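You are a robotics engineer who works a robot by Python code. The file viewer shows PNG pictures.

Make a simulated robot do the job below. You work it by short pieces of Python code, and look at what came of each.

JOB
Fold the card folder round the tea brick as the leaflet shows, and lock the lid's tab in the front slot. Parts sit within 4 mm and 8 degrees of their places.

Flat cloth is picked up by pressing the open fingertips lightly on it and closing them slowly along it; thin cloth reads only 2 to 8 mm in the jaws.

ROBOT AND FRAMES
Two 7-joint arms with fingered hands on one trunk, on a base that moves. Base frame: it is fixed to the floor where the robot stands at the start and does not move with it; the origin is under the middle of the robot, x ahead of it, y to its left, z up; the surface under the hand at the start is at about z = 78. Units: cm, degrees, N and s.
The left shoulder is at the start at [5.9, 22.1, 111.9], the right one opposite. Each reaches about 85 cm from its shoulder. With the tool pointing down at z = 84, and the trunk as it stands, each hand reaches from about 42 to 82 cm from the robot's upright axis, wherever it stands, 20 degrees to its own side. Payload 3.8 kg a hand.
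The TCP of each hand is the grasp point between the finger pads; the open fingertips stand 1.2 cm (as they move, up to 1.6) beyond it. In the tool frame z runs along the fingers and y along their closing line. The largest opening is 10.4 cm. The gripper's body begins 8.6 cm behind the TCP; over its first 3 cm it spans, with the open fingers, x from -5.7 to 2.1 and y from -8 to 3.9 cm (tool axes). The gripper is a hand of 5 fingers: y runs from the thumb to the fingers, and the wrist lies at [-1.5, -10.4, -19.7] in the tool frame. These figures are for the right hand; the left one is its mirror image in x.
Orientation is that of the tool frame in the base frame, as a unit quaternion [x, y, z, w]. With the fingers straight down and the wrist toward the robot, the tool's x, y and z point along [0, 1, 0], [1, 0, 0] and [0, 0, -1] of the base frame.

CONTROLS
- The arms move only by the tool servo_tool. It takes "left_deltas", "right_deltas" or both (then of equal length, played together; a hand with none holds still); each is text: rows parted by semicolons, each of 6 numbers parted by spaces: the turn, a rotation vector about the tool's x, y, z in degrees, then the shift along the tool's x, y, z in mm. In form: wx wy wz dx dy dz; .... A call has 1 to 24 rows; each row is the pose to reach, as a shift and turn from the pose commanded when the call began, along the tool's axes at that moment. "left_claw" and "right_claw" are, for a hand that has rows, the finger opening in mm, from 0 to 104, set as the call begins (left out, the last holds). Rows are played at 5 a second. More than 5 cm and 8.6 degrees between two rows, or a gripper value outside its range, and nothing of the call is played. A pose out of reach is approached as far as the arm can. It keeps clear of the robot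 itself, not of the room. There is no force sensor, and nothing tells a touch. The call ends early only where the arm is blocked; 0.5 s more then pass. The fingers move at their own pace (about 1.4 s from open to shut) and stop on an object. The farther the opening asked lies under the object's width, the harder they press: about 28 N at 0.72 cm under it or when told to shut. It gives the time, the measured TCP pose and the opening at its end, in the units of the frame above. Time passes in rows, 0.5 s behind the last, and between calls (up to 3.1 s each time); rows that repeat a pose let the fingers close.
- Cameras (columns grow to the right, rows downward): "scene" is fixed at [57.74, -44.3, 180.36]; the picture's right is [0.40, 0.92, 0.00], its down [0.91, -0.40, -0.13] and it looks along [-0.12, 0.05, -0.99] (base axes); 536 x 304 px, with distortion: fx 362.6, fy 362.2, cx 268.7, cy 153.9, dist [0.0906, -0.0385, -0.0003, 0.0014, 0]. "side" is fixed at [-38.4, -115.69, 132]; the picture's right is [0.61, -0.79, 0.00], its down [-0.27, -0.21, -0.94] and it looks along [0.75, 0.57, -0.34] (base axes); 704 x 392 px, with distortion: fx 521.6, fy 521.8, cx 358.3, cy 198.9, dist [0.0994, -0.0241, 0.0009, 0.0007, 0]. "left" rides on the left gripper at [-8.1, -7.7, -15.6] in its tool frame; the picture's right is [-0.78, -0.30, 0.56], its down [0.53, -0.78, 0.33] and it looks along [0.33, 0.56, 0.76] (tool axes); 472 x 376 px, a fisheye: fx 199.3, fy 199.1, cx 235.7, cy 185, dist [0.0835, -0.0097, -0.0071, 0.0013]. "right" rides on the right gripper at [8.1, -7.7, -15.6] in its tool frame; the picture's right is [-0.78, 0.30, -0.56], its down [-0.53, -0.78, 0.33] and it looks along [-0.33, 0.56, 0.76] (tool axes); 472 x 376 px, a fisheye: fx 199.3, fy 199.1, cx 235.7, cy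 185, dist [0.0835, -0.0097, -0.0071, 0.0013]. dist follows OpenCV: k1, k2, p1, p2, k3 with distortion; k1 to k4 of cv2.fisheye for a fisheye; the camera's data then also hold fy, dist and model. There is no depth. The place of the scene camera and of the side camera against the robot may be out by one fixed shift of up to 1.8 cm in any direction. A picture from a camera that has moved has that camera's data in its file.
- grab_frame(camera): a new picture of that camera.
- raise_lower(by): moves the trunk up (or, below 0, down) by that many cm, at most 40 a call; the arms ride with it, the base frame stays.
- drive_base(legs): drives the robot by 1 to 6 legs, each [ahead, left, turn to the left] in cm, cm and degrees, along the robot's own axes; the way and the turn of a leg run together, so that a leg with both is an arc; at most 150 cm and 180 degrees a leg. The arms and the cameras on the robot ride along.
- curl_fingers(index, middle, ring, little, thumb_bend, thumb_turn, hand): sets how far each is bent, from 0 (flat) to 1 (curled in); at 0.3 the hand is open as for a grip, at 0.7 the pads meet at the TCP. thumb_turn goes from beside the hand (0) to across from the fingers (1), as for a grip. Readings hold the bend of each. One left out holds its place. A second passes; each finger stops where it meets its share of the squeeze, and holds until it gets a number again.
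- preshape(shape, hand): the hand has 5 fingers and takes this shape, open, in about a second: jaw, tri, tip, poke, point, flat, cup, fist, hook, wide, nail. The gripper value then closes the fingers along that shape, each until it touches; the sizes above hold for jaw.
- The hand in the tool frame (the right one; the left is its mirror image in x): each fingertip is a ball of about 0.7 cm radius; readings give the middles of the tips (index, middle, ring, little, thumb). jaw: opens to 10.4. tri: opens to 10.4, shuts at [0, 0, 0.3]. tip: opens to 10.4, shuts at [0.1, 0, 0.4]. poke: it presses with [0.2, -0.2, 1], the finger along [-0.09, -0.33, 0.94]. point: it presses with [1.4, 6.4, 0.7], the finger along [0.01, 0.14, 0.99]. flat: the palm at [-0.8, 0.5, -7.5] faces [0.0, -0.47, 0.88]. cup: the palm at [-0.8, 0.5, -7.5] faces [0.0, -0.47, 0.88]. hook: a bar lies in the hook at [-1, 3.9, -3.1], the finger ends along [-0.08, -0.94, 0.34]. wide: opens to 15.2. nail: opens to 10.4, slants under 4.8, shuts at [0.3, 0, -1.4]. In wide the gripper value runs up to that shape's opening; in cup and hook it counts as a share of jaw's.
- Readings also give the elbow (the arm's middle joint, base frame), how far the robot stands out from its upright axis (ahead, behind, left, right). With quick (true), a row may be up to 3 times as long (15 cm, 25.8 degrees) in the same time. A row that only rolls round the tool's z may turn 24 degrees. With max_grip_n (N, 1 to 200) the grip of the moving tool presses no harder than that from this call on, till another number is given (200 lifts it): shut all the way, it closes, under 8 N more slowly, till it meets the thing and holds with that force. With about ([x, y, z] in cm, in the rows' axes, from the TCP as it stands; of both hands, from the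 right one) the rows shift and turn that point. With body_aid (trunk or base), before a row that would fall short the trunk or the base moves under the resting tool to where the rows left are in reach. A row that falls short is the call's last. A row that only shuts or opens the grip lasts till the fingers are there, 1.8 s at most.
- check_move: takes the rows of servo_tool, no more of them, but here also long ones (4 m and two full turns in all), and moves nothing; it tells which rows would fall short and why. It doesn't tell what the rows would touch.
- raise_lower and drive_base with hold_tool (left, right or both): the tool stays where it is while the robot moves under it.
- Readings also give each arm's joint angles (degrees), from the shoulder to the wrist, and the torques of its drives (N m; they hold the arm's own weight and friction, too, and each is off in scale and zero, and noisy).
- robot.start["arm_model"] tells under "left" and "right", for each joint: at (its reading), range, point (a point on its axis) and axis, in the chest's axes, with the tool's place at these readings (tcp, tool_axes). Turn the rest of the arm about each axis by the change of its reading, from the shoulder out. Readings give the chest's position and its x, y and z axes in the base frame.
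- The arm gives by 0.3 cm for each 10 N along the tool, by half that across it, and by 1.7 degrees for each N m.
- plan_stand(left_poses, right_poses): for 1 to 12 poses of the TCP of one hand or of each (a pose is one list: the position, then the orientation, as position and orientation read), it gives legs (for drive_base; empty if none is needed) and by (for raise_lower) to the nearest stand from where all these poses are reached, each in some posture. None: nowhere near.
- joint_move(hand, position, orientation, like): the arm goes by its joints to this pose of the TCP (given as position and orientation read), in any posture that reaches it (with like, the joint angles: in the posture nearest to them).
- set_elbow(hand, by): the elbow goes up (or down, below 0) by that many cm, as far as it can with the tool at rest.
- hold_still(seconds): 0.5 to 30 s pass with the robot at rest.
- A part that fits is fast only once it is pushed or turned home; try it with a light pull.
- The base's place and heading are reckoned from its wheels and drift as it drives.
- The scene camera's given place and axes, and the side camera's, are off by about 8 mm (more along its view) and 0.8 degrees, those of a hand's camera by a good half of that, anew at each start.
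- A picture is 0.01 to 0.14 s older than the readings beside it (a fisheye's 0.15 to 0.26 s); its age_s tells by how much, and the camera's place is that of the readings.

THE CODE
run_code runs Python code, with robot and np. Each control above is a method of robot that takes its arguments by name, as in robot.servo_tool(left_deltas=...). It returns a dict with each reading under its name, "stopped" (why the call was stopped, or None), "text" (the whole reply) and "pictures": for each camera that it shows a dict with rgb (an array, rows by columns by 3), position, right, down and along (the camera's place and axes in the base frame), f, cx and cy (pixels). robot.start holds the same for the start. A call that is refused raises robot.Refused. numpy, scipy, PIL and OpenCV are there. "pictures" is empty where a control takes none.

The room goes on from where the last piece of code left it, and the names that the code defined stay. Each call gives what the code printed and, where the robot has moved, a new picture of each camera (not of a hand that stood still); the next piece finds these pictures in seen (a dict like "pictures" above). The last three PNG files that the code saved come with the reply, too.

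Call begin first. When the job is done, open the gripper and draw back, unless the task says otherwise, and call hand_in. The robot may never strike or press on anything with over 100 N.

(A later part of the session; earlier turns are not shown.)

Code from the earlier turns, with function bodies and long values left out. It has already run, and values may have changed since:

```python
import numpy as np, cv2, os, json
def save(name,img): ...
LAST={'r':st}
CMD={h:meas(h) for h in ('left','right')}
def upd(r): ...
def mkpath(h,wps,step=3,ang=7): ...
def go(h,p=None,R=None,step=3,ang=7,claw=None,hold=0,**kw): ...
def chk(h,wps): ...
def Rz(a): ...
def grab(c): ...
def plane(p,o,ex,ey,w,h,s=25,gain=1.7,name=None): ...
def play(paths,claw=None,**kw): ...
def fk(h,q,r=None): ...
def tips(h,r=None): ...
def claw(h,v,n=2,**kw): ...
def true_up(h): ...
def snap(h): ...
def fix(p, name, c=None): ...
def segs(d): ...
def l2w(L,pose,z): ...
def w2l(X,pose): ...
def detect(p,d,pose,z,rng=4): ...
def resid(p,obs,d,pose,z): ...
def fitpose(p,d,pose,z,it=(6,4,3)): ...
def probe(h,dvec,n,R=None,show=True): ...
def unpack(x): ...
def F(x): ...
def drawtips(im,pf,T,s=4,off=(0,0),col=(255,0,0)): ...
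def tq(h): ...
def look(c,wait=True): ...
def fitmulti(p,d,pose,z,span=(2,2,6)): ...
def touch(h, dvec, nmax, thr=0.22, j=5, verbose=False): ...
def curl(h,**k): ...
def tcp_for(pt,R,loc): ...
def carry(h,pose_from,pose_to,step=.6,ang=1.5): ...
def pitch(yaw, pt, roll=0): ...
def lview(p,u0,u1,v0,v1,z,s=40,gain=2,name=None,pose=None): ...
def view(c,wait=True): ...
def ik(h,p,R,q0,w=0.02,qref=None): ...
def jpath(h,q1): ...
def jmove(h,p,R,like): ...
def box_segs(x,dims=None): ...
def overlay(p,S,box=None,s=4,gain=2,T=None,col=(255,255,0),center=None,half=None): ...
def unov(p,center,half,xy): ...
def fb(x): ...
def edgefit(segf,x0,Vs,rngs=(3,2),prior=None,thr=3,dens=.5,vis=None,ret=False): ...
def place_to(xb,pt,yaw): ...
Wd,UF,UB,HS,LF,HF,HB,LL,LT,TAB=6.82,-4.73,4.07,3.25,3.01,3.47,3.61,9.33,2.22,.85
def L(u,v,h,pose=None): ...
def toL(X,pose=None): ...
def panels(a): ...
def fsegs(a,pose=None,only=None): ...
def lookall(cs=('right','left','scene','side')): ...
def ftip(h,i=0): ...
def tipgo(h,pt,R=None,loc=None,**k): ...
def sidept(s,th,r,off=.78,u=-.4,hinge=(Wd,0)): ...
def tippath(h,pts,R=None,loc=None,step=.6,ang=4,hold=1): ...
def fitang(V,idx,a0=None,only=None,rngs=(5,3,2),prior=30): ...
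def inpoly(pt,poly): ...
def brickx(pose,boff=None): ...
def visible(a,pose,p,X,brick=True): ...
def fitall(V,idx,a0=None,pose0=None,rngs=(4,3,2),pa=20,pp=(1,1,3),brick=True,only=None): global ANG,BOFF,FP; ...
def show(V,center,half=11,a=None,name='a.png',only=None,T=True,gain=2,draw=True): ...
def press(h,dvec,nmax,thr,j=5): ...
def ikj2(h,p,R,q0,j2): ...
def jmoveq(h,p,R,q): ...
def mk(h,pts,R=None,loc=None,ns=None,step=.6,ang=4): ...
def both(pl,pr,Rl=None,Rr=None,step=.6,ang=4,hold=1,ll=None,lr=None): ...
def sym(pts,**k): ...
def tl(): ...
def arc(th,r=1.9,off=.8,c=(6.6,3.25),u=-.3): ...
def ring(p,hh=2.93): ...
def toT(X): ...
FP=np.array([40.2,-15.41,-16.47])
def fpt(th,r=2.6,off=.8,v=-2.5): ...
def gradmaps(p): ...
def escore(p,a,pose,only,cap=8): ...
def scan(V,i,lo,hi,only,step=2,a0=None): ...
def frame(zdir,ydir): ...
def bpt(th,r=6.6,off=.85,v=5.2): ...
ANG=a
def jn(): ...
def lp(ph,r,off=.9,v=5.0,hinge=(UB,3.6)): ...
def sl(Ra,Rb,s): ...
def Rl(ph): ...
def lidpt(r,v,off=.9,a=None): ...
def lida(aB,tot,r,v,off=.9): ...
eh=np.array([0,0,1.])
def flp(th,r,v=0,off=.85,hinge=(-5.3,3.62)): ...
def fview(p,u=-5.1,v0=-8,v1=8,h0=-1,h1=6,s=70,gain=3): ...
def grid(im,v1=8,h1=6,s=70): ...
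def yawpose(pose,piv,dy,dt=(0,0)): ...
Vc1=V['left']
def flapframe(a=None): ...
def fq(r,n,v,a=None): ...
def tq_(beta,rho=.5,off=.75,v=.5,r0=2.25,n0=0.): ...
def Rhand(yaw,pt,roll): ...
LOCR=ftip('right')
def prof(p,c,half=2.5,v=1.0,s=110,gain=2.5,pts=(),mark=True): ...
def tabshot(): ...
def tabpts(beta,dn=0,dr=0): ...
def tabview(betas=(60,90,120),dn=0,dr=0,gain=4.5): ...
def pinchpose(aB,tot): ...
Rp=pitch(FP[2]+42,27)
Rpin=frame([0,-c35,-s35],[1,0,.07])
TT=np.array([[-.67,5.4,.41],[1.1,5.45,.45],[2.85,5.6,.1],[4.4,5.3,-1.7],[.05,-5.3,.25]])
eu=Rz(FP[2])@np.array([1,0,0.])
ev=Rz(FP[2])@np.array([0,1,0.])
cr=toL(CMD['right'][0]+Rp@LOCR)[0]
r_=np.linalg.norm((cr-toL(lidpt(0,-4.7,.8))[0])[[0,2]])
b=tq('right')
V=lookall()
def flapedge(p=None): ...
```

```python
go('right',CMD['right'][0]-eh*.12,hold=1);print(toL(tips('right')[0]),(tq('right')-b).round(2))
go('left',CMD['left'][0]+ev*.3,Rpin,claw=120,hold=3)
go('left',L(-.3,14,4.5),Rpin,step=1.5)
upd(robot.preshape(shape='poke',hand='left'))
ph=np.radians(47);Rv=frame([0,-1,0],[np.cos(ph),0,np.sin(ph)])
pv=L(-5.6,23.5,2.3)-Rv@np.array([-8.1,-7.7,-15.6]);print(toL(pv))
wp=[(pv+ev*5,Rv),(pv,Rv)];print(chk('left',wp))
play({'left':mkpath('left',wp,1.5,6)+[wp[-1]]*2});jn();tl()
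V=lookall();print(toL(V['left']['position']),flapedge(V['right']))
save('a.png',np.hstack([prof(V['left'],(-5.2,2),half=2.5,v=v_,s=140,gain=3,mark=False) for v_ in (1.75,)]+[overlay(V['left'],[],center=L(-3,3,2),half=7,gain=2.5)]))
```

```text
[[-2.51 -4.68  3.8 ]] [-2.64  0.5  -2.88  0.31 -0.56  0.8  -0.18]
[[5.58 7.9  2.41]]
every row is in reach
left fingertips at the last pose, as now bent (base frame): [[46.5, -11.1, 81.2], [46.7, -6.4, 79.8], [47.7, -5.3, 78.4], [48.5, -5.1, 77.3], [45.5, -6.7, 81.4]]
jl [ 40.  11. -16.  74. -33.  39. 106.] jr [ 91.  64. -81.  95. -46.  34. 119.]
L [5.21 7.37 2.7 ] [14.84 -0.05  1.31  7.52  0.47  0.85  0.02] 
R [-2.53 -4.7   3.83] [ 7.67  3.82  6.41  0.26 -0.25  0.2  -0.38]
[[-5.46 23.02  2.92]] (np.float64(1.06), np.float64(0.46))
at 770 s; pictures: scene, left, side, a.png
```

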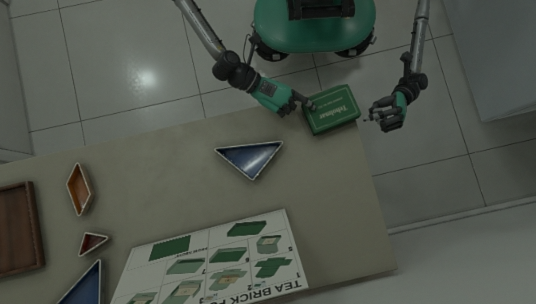

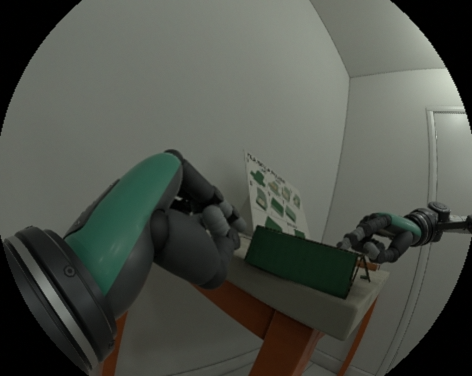

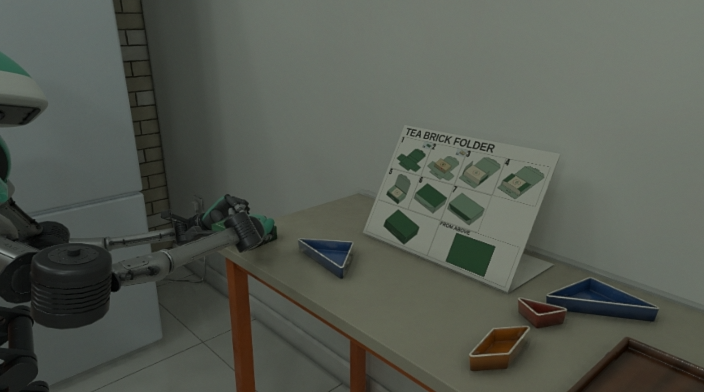

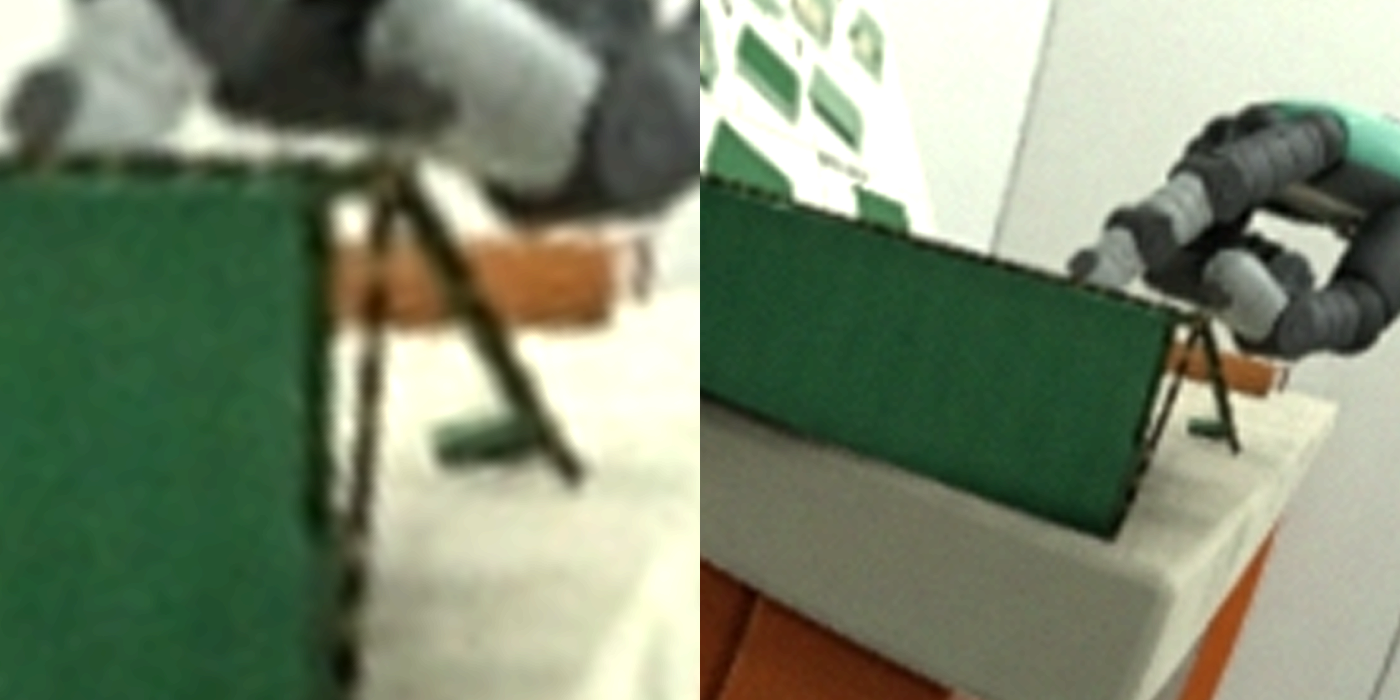

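```python
Vp1=V['left']
ph=np.radians(50);Rv=frame([0,-1,0],[np.cos(ph),0,np.sin(ph)])
pv=L(-7.6,23.8,.6)-Rv@np.array([-8.1,-7.7,-15.6]);print(toL(pv),toT(pv))
go('left',pv,Rv,step=1,ang=4,hold=2);tl();print(toL(tips('left')))
p=look('left');Vp2=p;print(toL(p['position']))
def gridp(im,c,half,s):
    im=np.ascontiguousarray(im)
    for h in np.arange(-1,5,.5):
        y=int((c[1]+half-h)*s);cv2.line(im,(0,y),(20,y),(255,0,0),1);cv2.putText(im,str(h),(22,y+4),0,.45,(255,0,0))
    for u in np.arange(-8,-2,.5):
        x=int((c[0]+half-u)*s);cv2.line(im,(x,im.shape[0]-12),(x,im.shape[0]),(255,0,0),1);cv2.putText(im,str(u),(x-14,im.shape[0]-16),0,.4,(255,0,0))
    return im
save('a.png',np.hstack([gridp(prof(q_,(-5.2,1.5),half=2.5,v=1.75,s=150,gain=3.5,mark=False),(-5.2,1.5),2.5,150) for q_ in (Vp1,Vp2)]))
```

```text
[[3.55 8.2  1.29]] [[ 9.38 -2.08]]
L [3.36 7.54 1.34] [14.76 -0.29  0.81  7.62  0.52  0.88  0.06] 
R [-2.5  -4.67  3.8 ] [ 8.67  3.5   5.93  0.26 -0.41  0.17 -0.29]
[[ 3.36  7.54  1.34]
 [ 4.07 12.54  0.4 ]
 [ 5.   13.34 -1.01]
 [ 5.85 14.02 -1.87]
 [ 2.86 11.95  1.34]]
[[-7.44 23.33  1.1 ]]
at 772 s; pictures: scene, right, left, side, a.png
```

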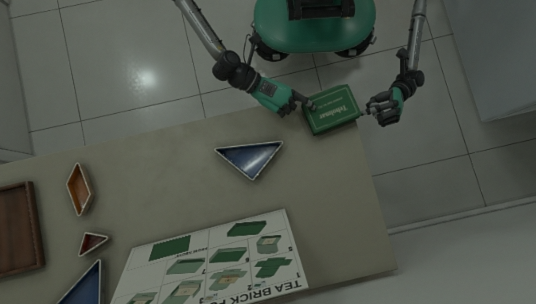

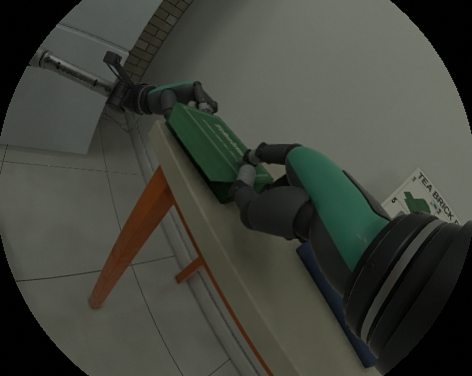

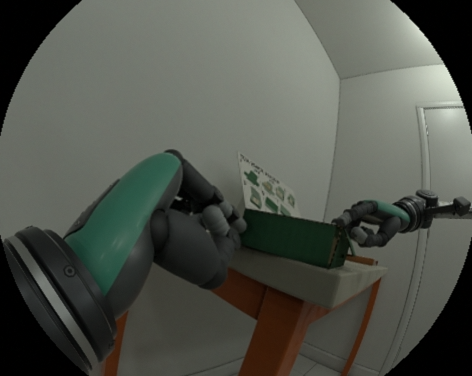

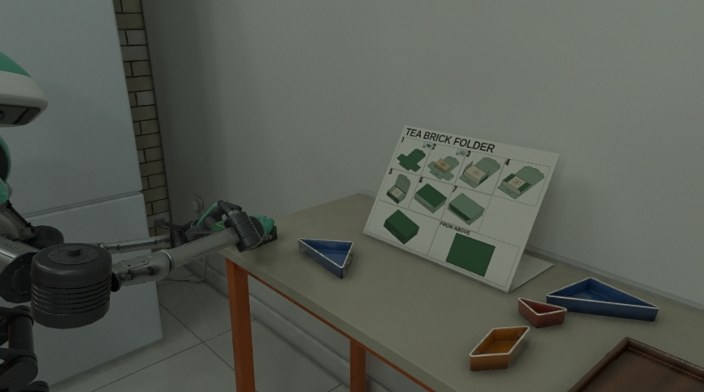

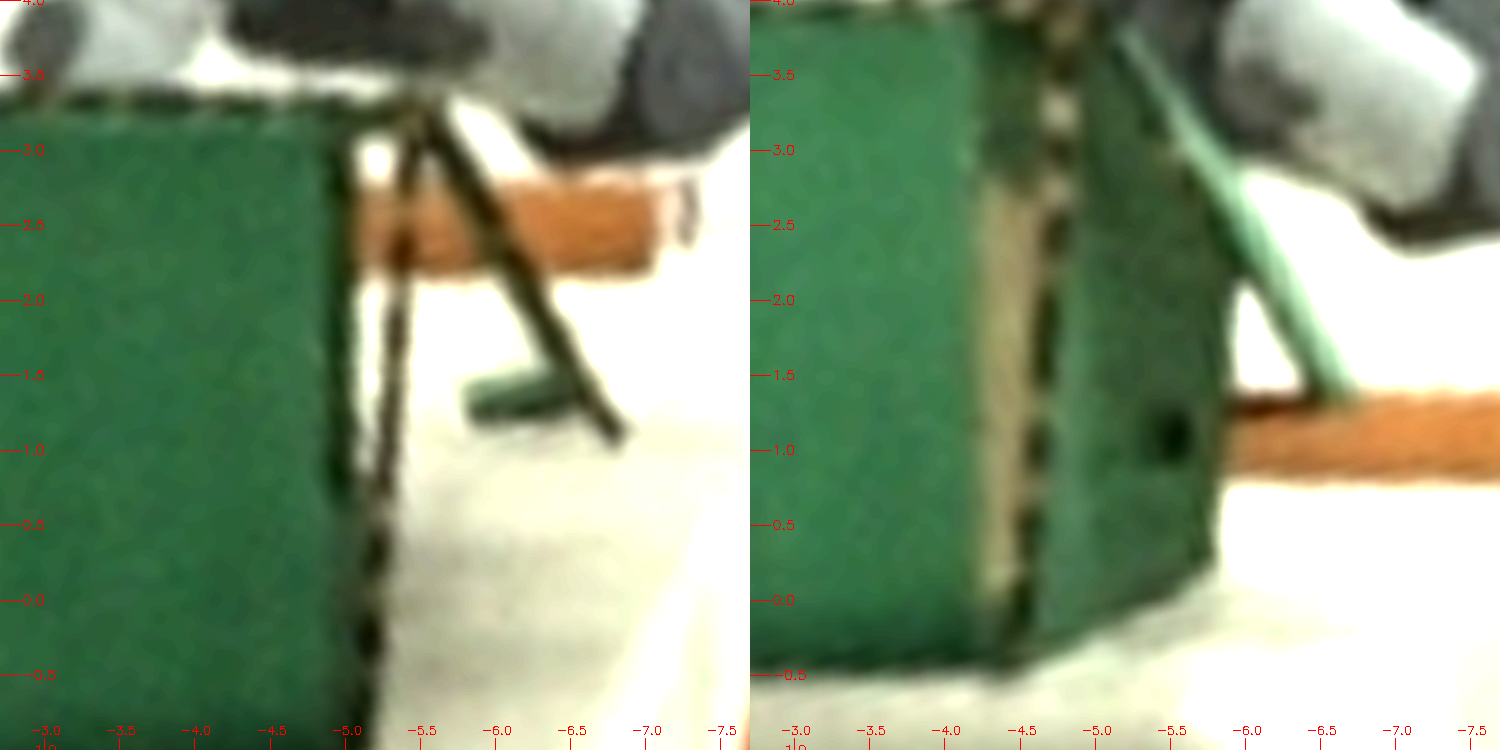

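```python
FP1=np.array([40.88,-17.61,-4.33]);e_u=Rz(FP1[2])@np.array([1,0,0.]);e_v=Rz(FP1[2])@np.array([0,1,0.])
ims=[]
for a_ in (76,80,84):
    aF=np.radians(a_);dF=-np.cos(aF)*e_u+np.sin(aF)*eh;nF=-np.sin(aF)*e_u-np.cos(aF)*eh
    im=plane(Vc1,L(UF,7.5,0,FP1)+nF*.35+dF*4.3,-e_v,-dF,11,5,80,2.8);ims.append(im)
    g=im.astype(float);col=g[:,520:620].mean(1);gr=col[:,1]-col[:,0]
    d_=np.gradient(gr);idx=[i for i in range(2,len(d_)-2) if abs(d_[i])>1.5 and abs(d_[i])==abs(d_[i-2:i+3]).max()]
    print(a_,[(round(4.3-i/80,2),round(d_[i],1)) for i in idx])
save('b.png',np.vstack(ims))
PV=[]
for u_,h_ in ((-6.3,1.9),(-6.6,.1)):
    pv=L(u_,24,h_)-Rv@np.array([-8.1,-7.7,-15.6]);go('left',pv,Rv,step=.7,hold=2);p=look('left');PV.append(p);print(toL(p['position']))
save('a.png',np.hstack([gridp(prof(q_,(-5.2,1.5),half=2.5,v=1.75,s=150,gain=3.2,mark=False),(-5.2,1.5),2.5,150) for q_ in PV]))
```

```text
76 [(3.47, np.float64(4.1)), (1.36, np.float64(-2.7)), (1.32, np.float64(-2.7)), (0.91, np.float64(2.2)), (0.86, np.float64(2.3)), (0.82, np.float64(2.1))]
80 [(3.21, np.float64(4.1)), (1.25, np.float64(-2.8)), (1.2, np.float64(-3.0)), (0.81, np.float64(2.4)), (0.75, np.float64(2.5)), (0.71, np.float64(2.3))]
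84 [(3.01, np.float64(4.2)), (1.12, np.float64(-3.1)), (1.09, np.float64(-3.2)), (0.77, np.float64(2.0)), (0.71, np.float64(2.7)), (0.64, np.float64(2.6))]
[[-6.04 23.6   2.28]]
[[-6.47 23.55  0.6 ]]
at 775 s; pictures: scene, left, side, b.png, a.png
```

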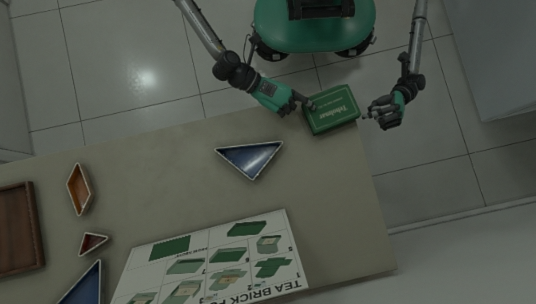

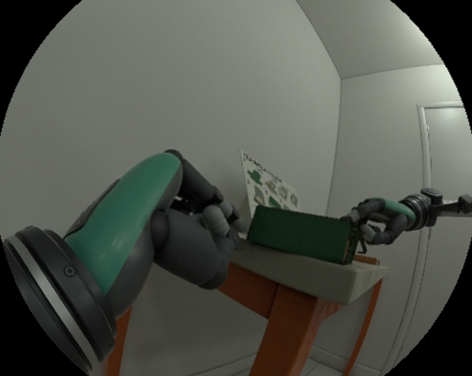

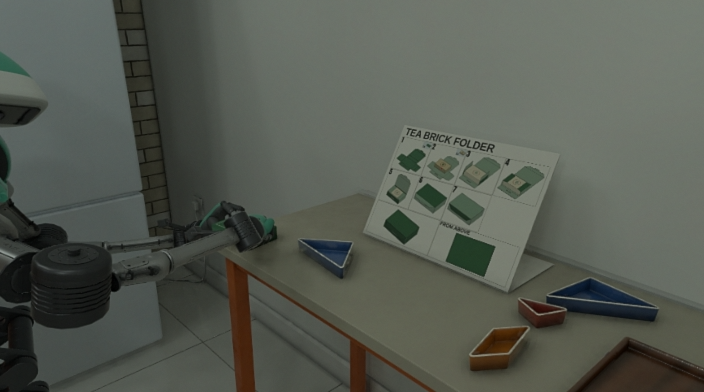

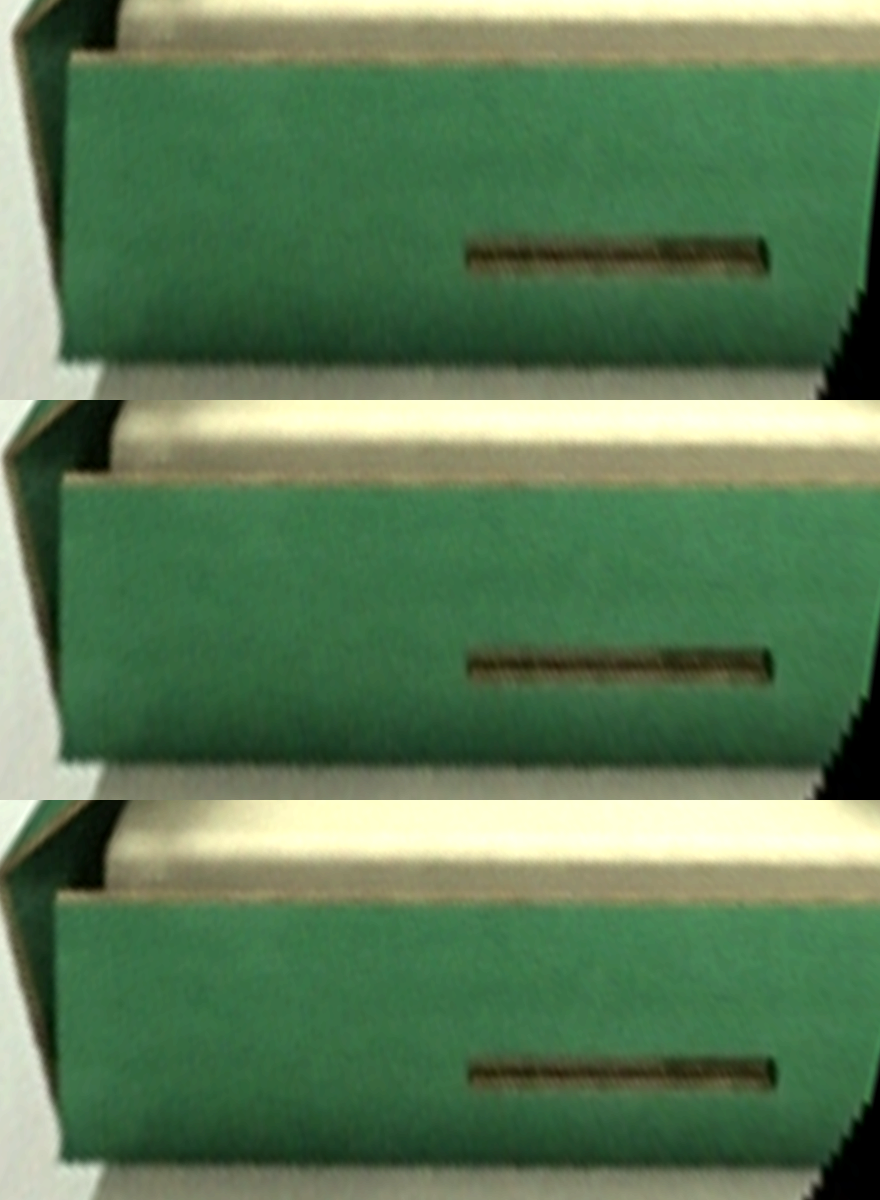

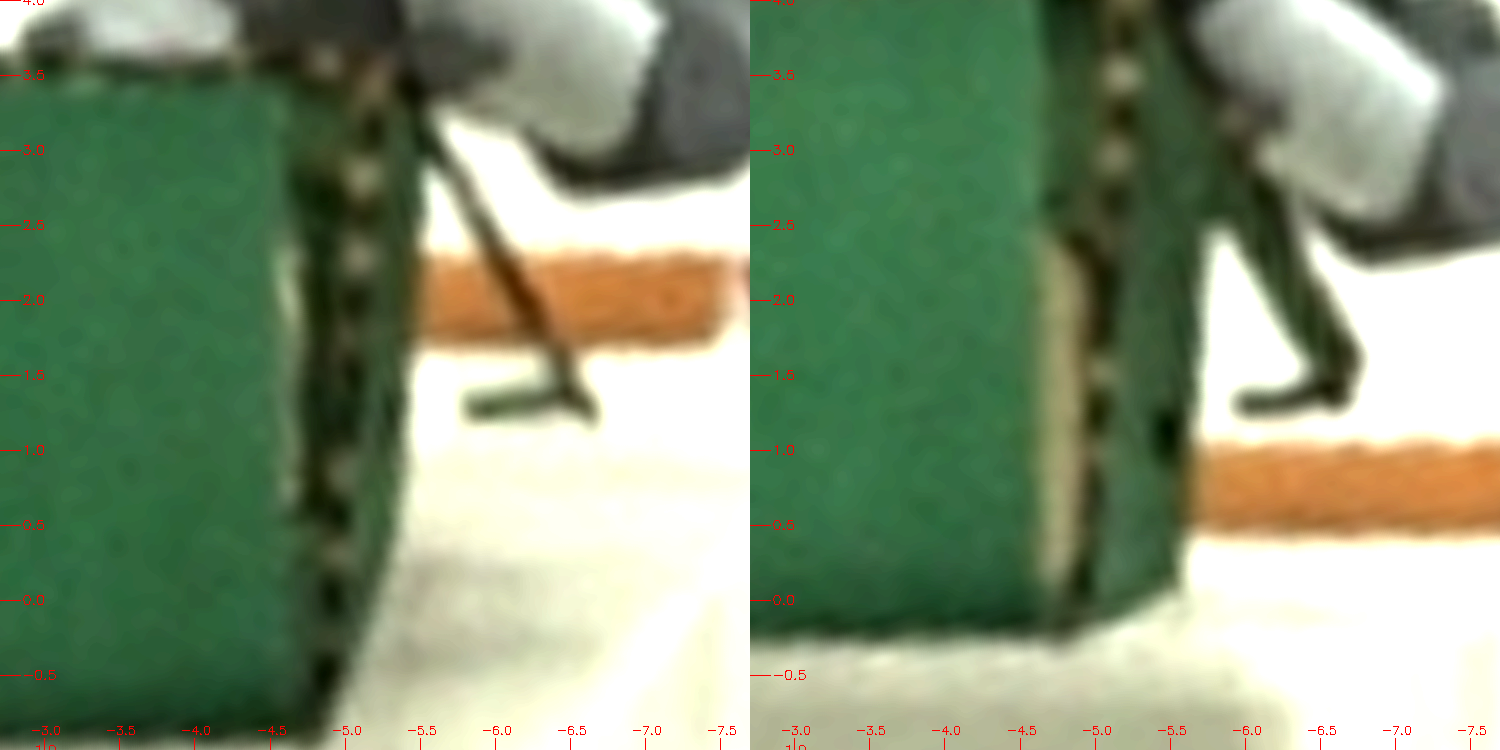

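```python
pL=CMD['left'][0];go('left',pL+ev*7+eh*4,Rv,step=2)
upd(robot.preshape(shape='wide',hand='left'))
c60,s60=np.cos(np.radians(58)),np.sin(np.radians(58))
Rq=frame([0,-c60,-s60],[1,0,.035])
pq=L(-.9,3.8,2.35)
wp=[(L(-1,15,8),sl(Rv,Rq,.5)),(L(-1,11,9),Rq),(pq-Rq[:,2]*5,Rq)]
print(chk('left',wp+[(pq,Rq)]))
play({'left':mkpath('left',wp,1.8,6)+[wp[-1]]*2},claw={'left':126});jn();tl()
X=pq+np.array([ftip('left',i) for i in range(5)])@Rq.T;print(LAST['r']['left_opening'],toL(X),toT(X)[:,1]);print(toL(pq+TT@Rq.T))
V=lookall();ANG[:]=[88,88,84,90,85,92,90,58];fitall(V,[5,6,7],brick=False,rngs=(3,2),pa=4,pp=(.3,.3,1));show(V,L(-1,2,3),half=12,name='a.png')
```

```text
every row is in reach
left fingertips at the last pose, as now bent (base frame): [[47.7, -14.6, 82.0], [47.3, -13.3, 80.9], [47.2, -11.6, 80.0], [46.7, -9.2, 80.6], [31.5, -13.5, 81.5]]
jl [ 98.  39. -77. 111.  45. -71. 103.] jr [ 91.  64. -81.  95. -46.  34. 119.]
L [6.03 5.96 7.34] [17.18 -0.44  7.39  0.96 -0.79  0.88 -0.01] 
R [-2.66 -4.7   3.85] [ 7.63  3.85  6.16  0.22 -0.27  0.12 -0.41]
12.53 [[ 5.92  3.38  3.06]
 [ 6.08  4.73  2.03]
 [ 6.2   6.37  1.41]
 [ 5.53  8.68  2.13]
 [-8.01  4.1   2.62]] [ 2.36  1.   -0.65 -2.83  3.6 ]
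[[ 4.49  2.93  2.41]
 [ 4.57  4.41  1.44]
 [ 4.75  6.08  0.81]
 [ 4.48  8.35  1.51]
 [-6.2   3.79  2.06]]
n [82, 182, 174, 60] med 0.54
angles {'aL': 88.0, 'bL': 88.0, 'aR': 84.0, 'bR': 90.0, 'aF': 85.0, 'aB': 96.1, 'aLid': 84.0, 'aT': 56.2} pose [ 40.68 -18.15  -1.13] brick [-0.08 -0.09 -0.58]
at 782 s; pictures: scene, right, left, side, a.png
```

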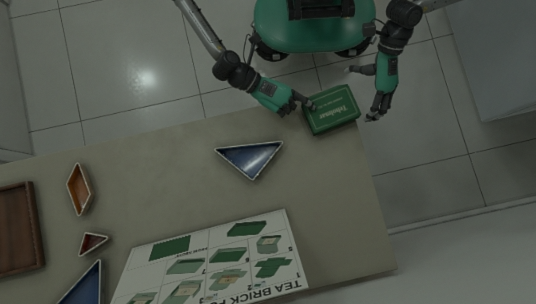

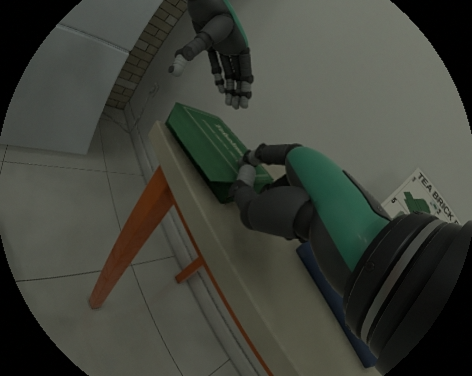

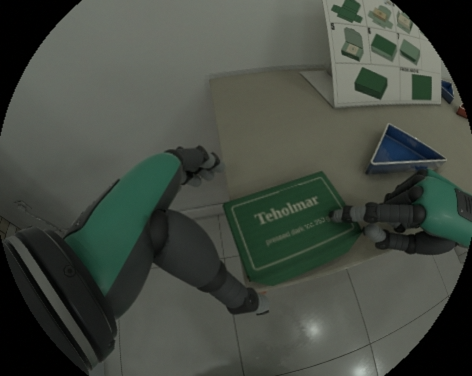

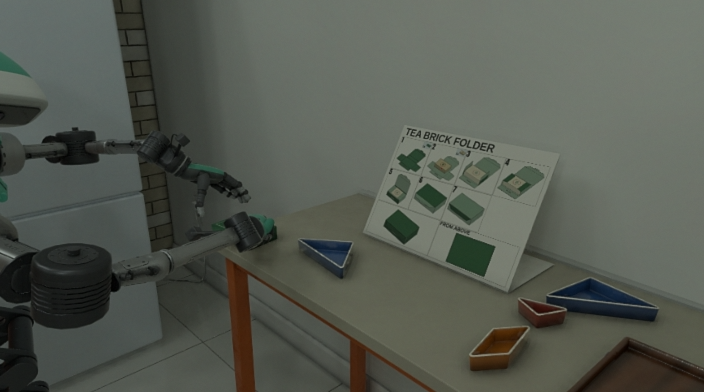

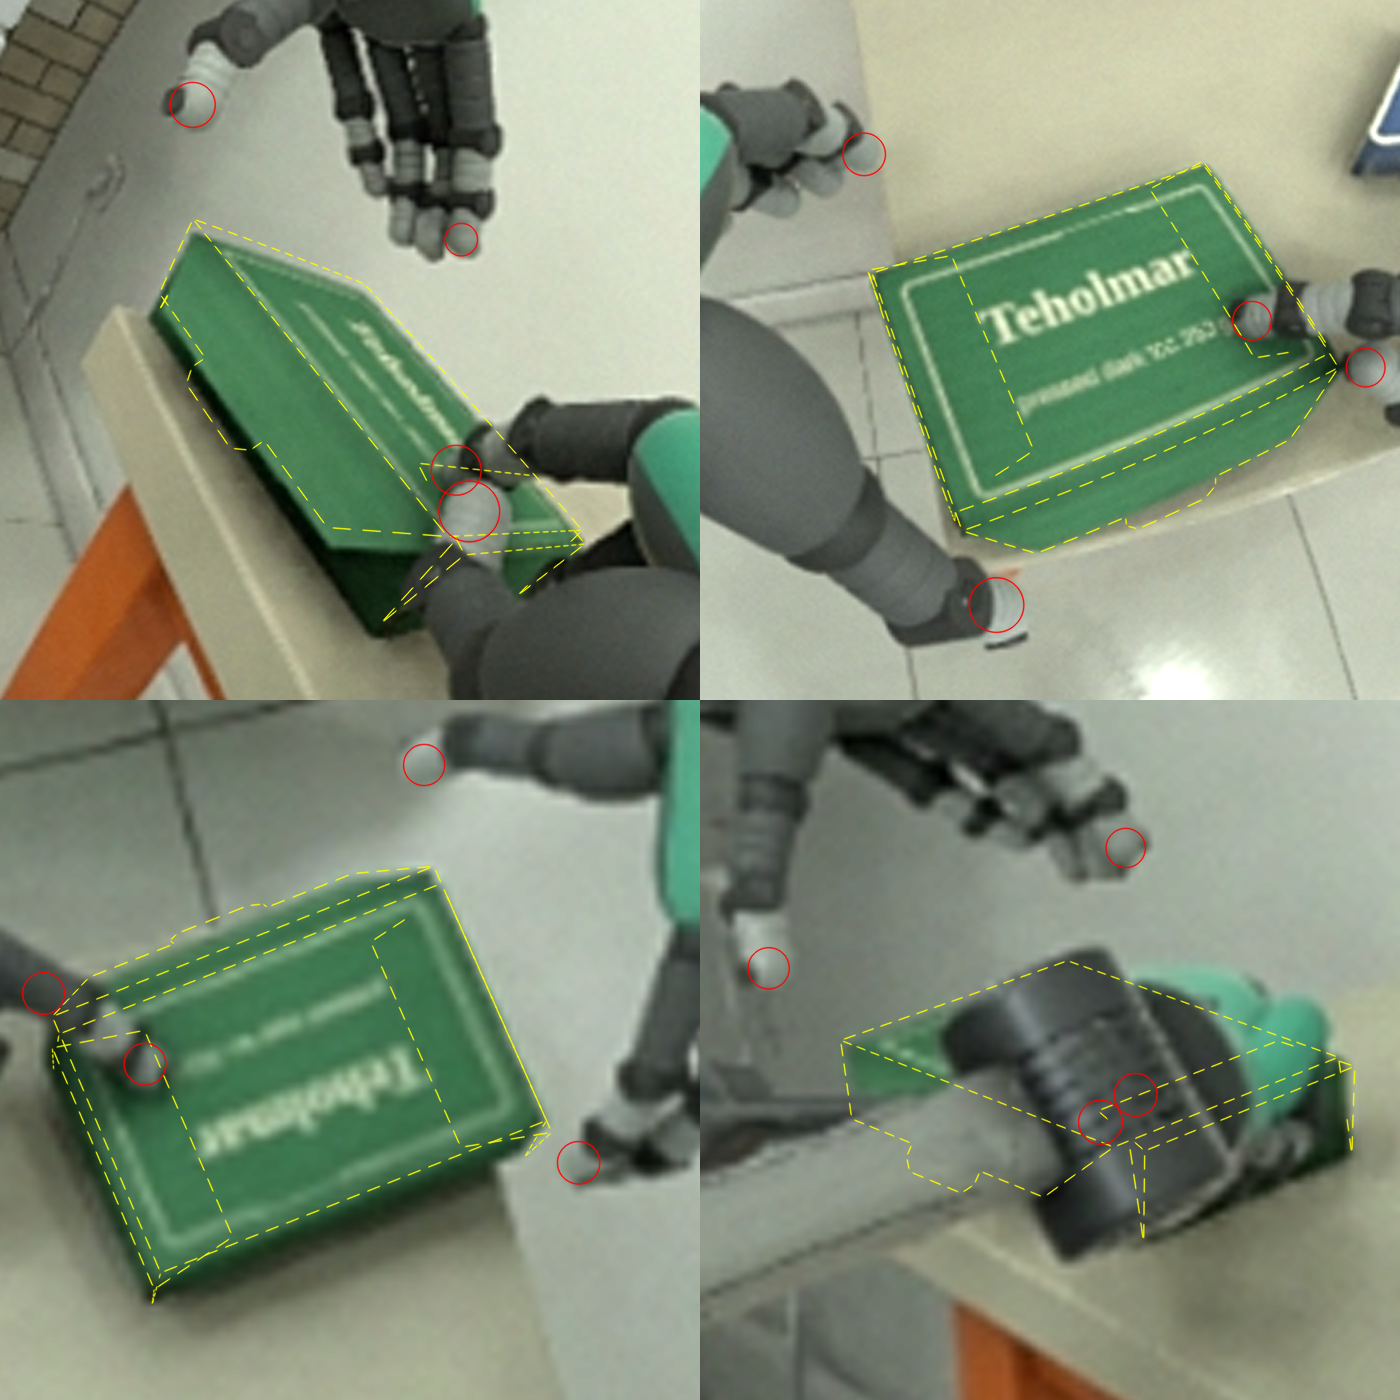

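```python
import inspect
print(FP, ANG)
print(CMD)
print(pq, toL(pq))
```

```text
[ 40.68 -18.15  -1.13] [88.   88.   84.   90.   85.   96.08 83.98 56.21]
{'left': (array([ 39.7 , -11.64,  84.81]), array([[ 0.04,  1.  , -0.01],
       [ 0.85, -0.04, -0.53],
       [-0.53,  0.01, -0.85]])), 'right': (array([ 34.15, -27.22,  78.99]), array([[-0.65,  0.68,  0.35],
       [ 0.76,  0.57,  0.29],
       [ 0.  ,  0.45, -0.89]]))}
[ 39.64 -14.29  80.57] [[-1.12  3.84  2.35]]
at 782 s; pictures: none, as the robot has not moved
```

```python
FP=np.array([40.45,-18.12,-1.4])
print(toL(pq),eu,ev)
V=lookall()
print(toL(tips('left')).round(2)); print(toL(tips('right')).round(2)); print(tq('right'),tq('left'))
print(flapedge(V['right']))
save('a.png',np.hstack([V['right']['rgb'],V['left']['rgb']]))
save('b.png',grid(fview(V['right'],u=-5.3)))
show(V,L(-2,0,2),half=11,name='c.png',draw=False)
```

```text
[[-0.9   3.81  2.35]] [ 1.   -0.03  0.  ] [0.03 1.   0.  ]
[[ 6.06  5.97  7.35]
 [ 6.22  7.34  6.33]
 [ 6.35  8.98  5.72]
 [ 5.67 11.28  6.46]
 [-7.87  6.7   6.87]]
[[ -2.57  -4.69   3.72]
 [ -7.66 -12.23   5.53]
 [ -7.   -13.67   5.88]
 [ -6.33 -14.8    6.14]
 [ -5.92  -7.06   4.64]]
[ 8.28  3.38  5.82  0.26 -0.42  0.16 -0.32] [17.22 -0.59  7.06  1.   -0.76  0.78  0.01]
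(np.float64(1.06), np.float64(0.47))
at 782 s; pictures: scene, side, a.png, b.png, c.png
```

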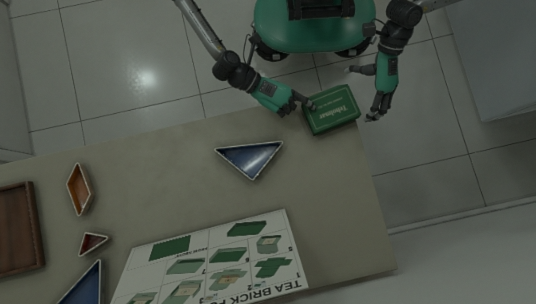

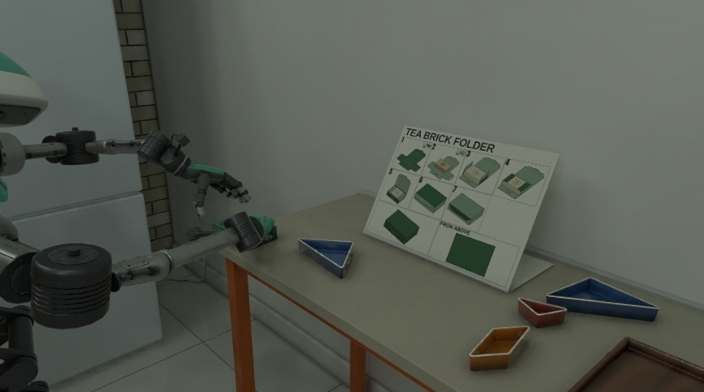

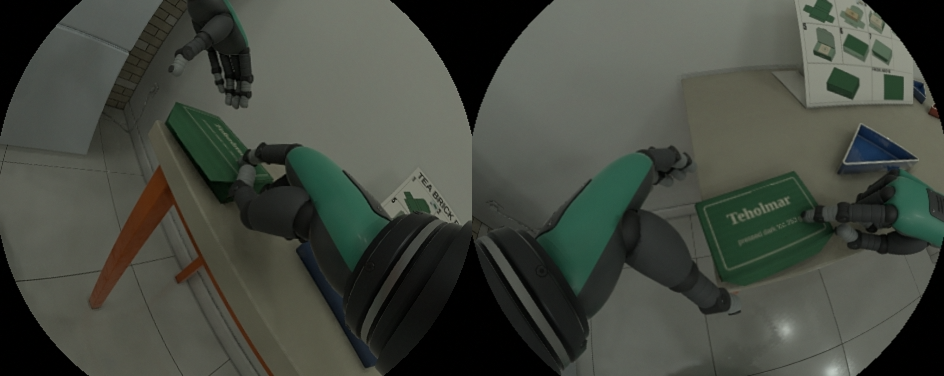

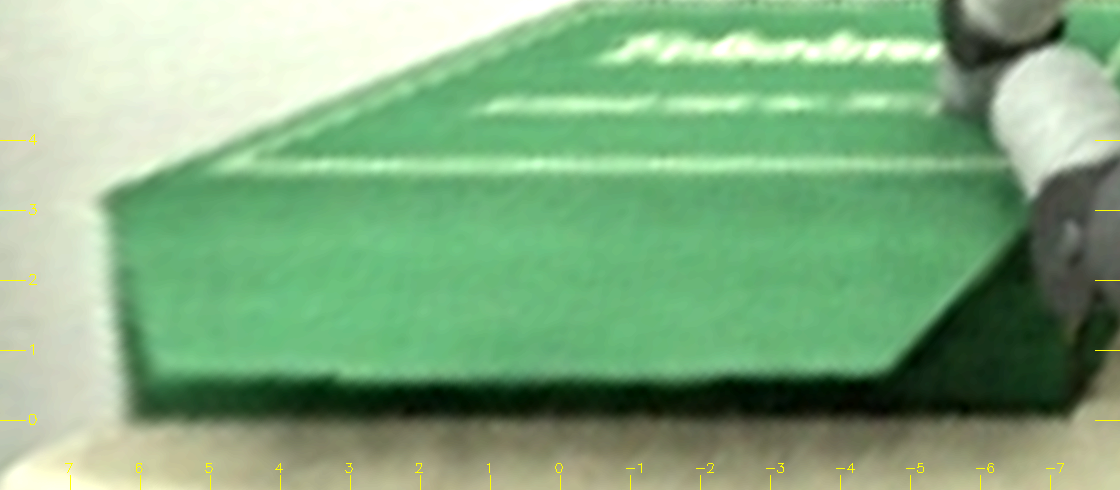

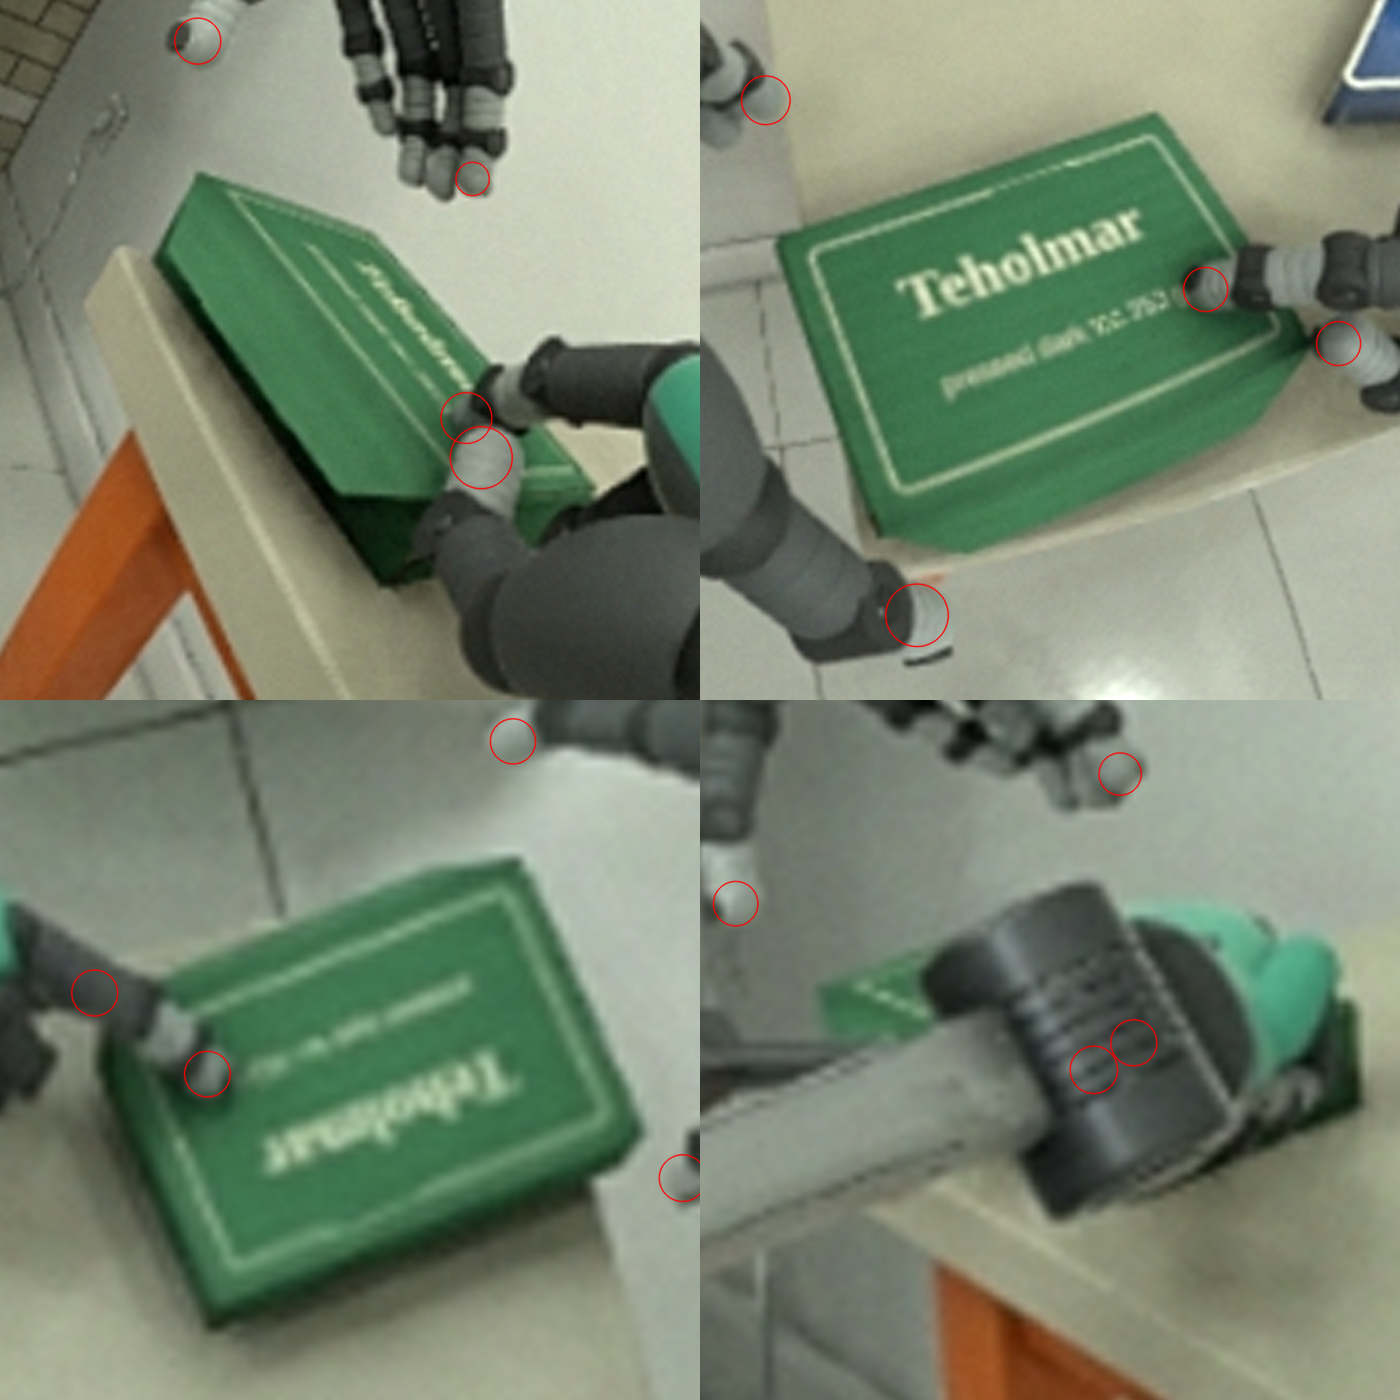

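```python
go('left',pq-Rq[:,2]*2,Rq,step=1.5)
go('left',pq,Rq,step=.6,hold=1)
V=lookall()
print(toL(tips('left')).round(2)); print(tq('right'),tq('left'), LAST['r']['left_opening'] if 'left_opening' in LAST['r'] else LAST['r'].keys())
print(flapedge(V['right']))
save('b.png',grid(fview(V['right'],u=-5.3)))
show(V,L(-2,2,2),half=11,name='c.png',draw=False)
```

```text
[[ 5.8   3.16  3.1 ]
 [ 5.96  4.52  2.08]
 [ 6.09  6.16  1.47]
 [ 5.41  8.46  2.21]
 [-8.13  3.89  2.62]]
[ 7.76  3.66  6.18  0.39 -0.28  0.11 -0.36] [17.9  -0.5   7.16  1.55 -0.78  0.69  0.  ] 12.53
(np.float64(1.09), np.float64(0.5))
at 785 s; pictures: scene, left, side, b.png, c.png
```

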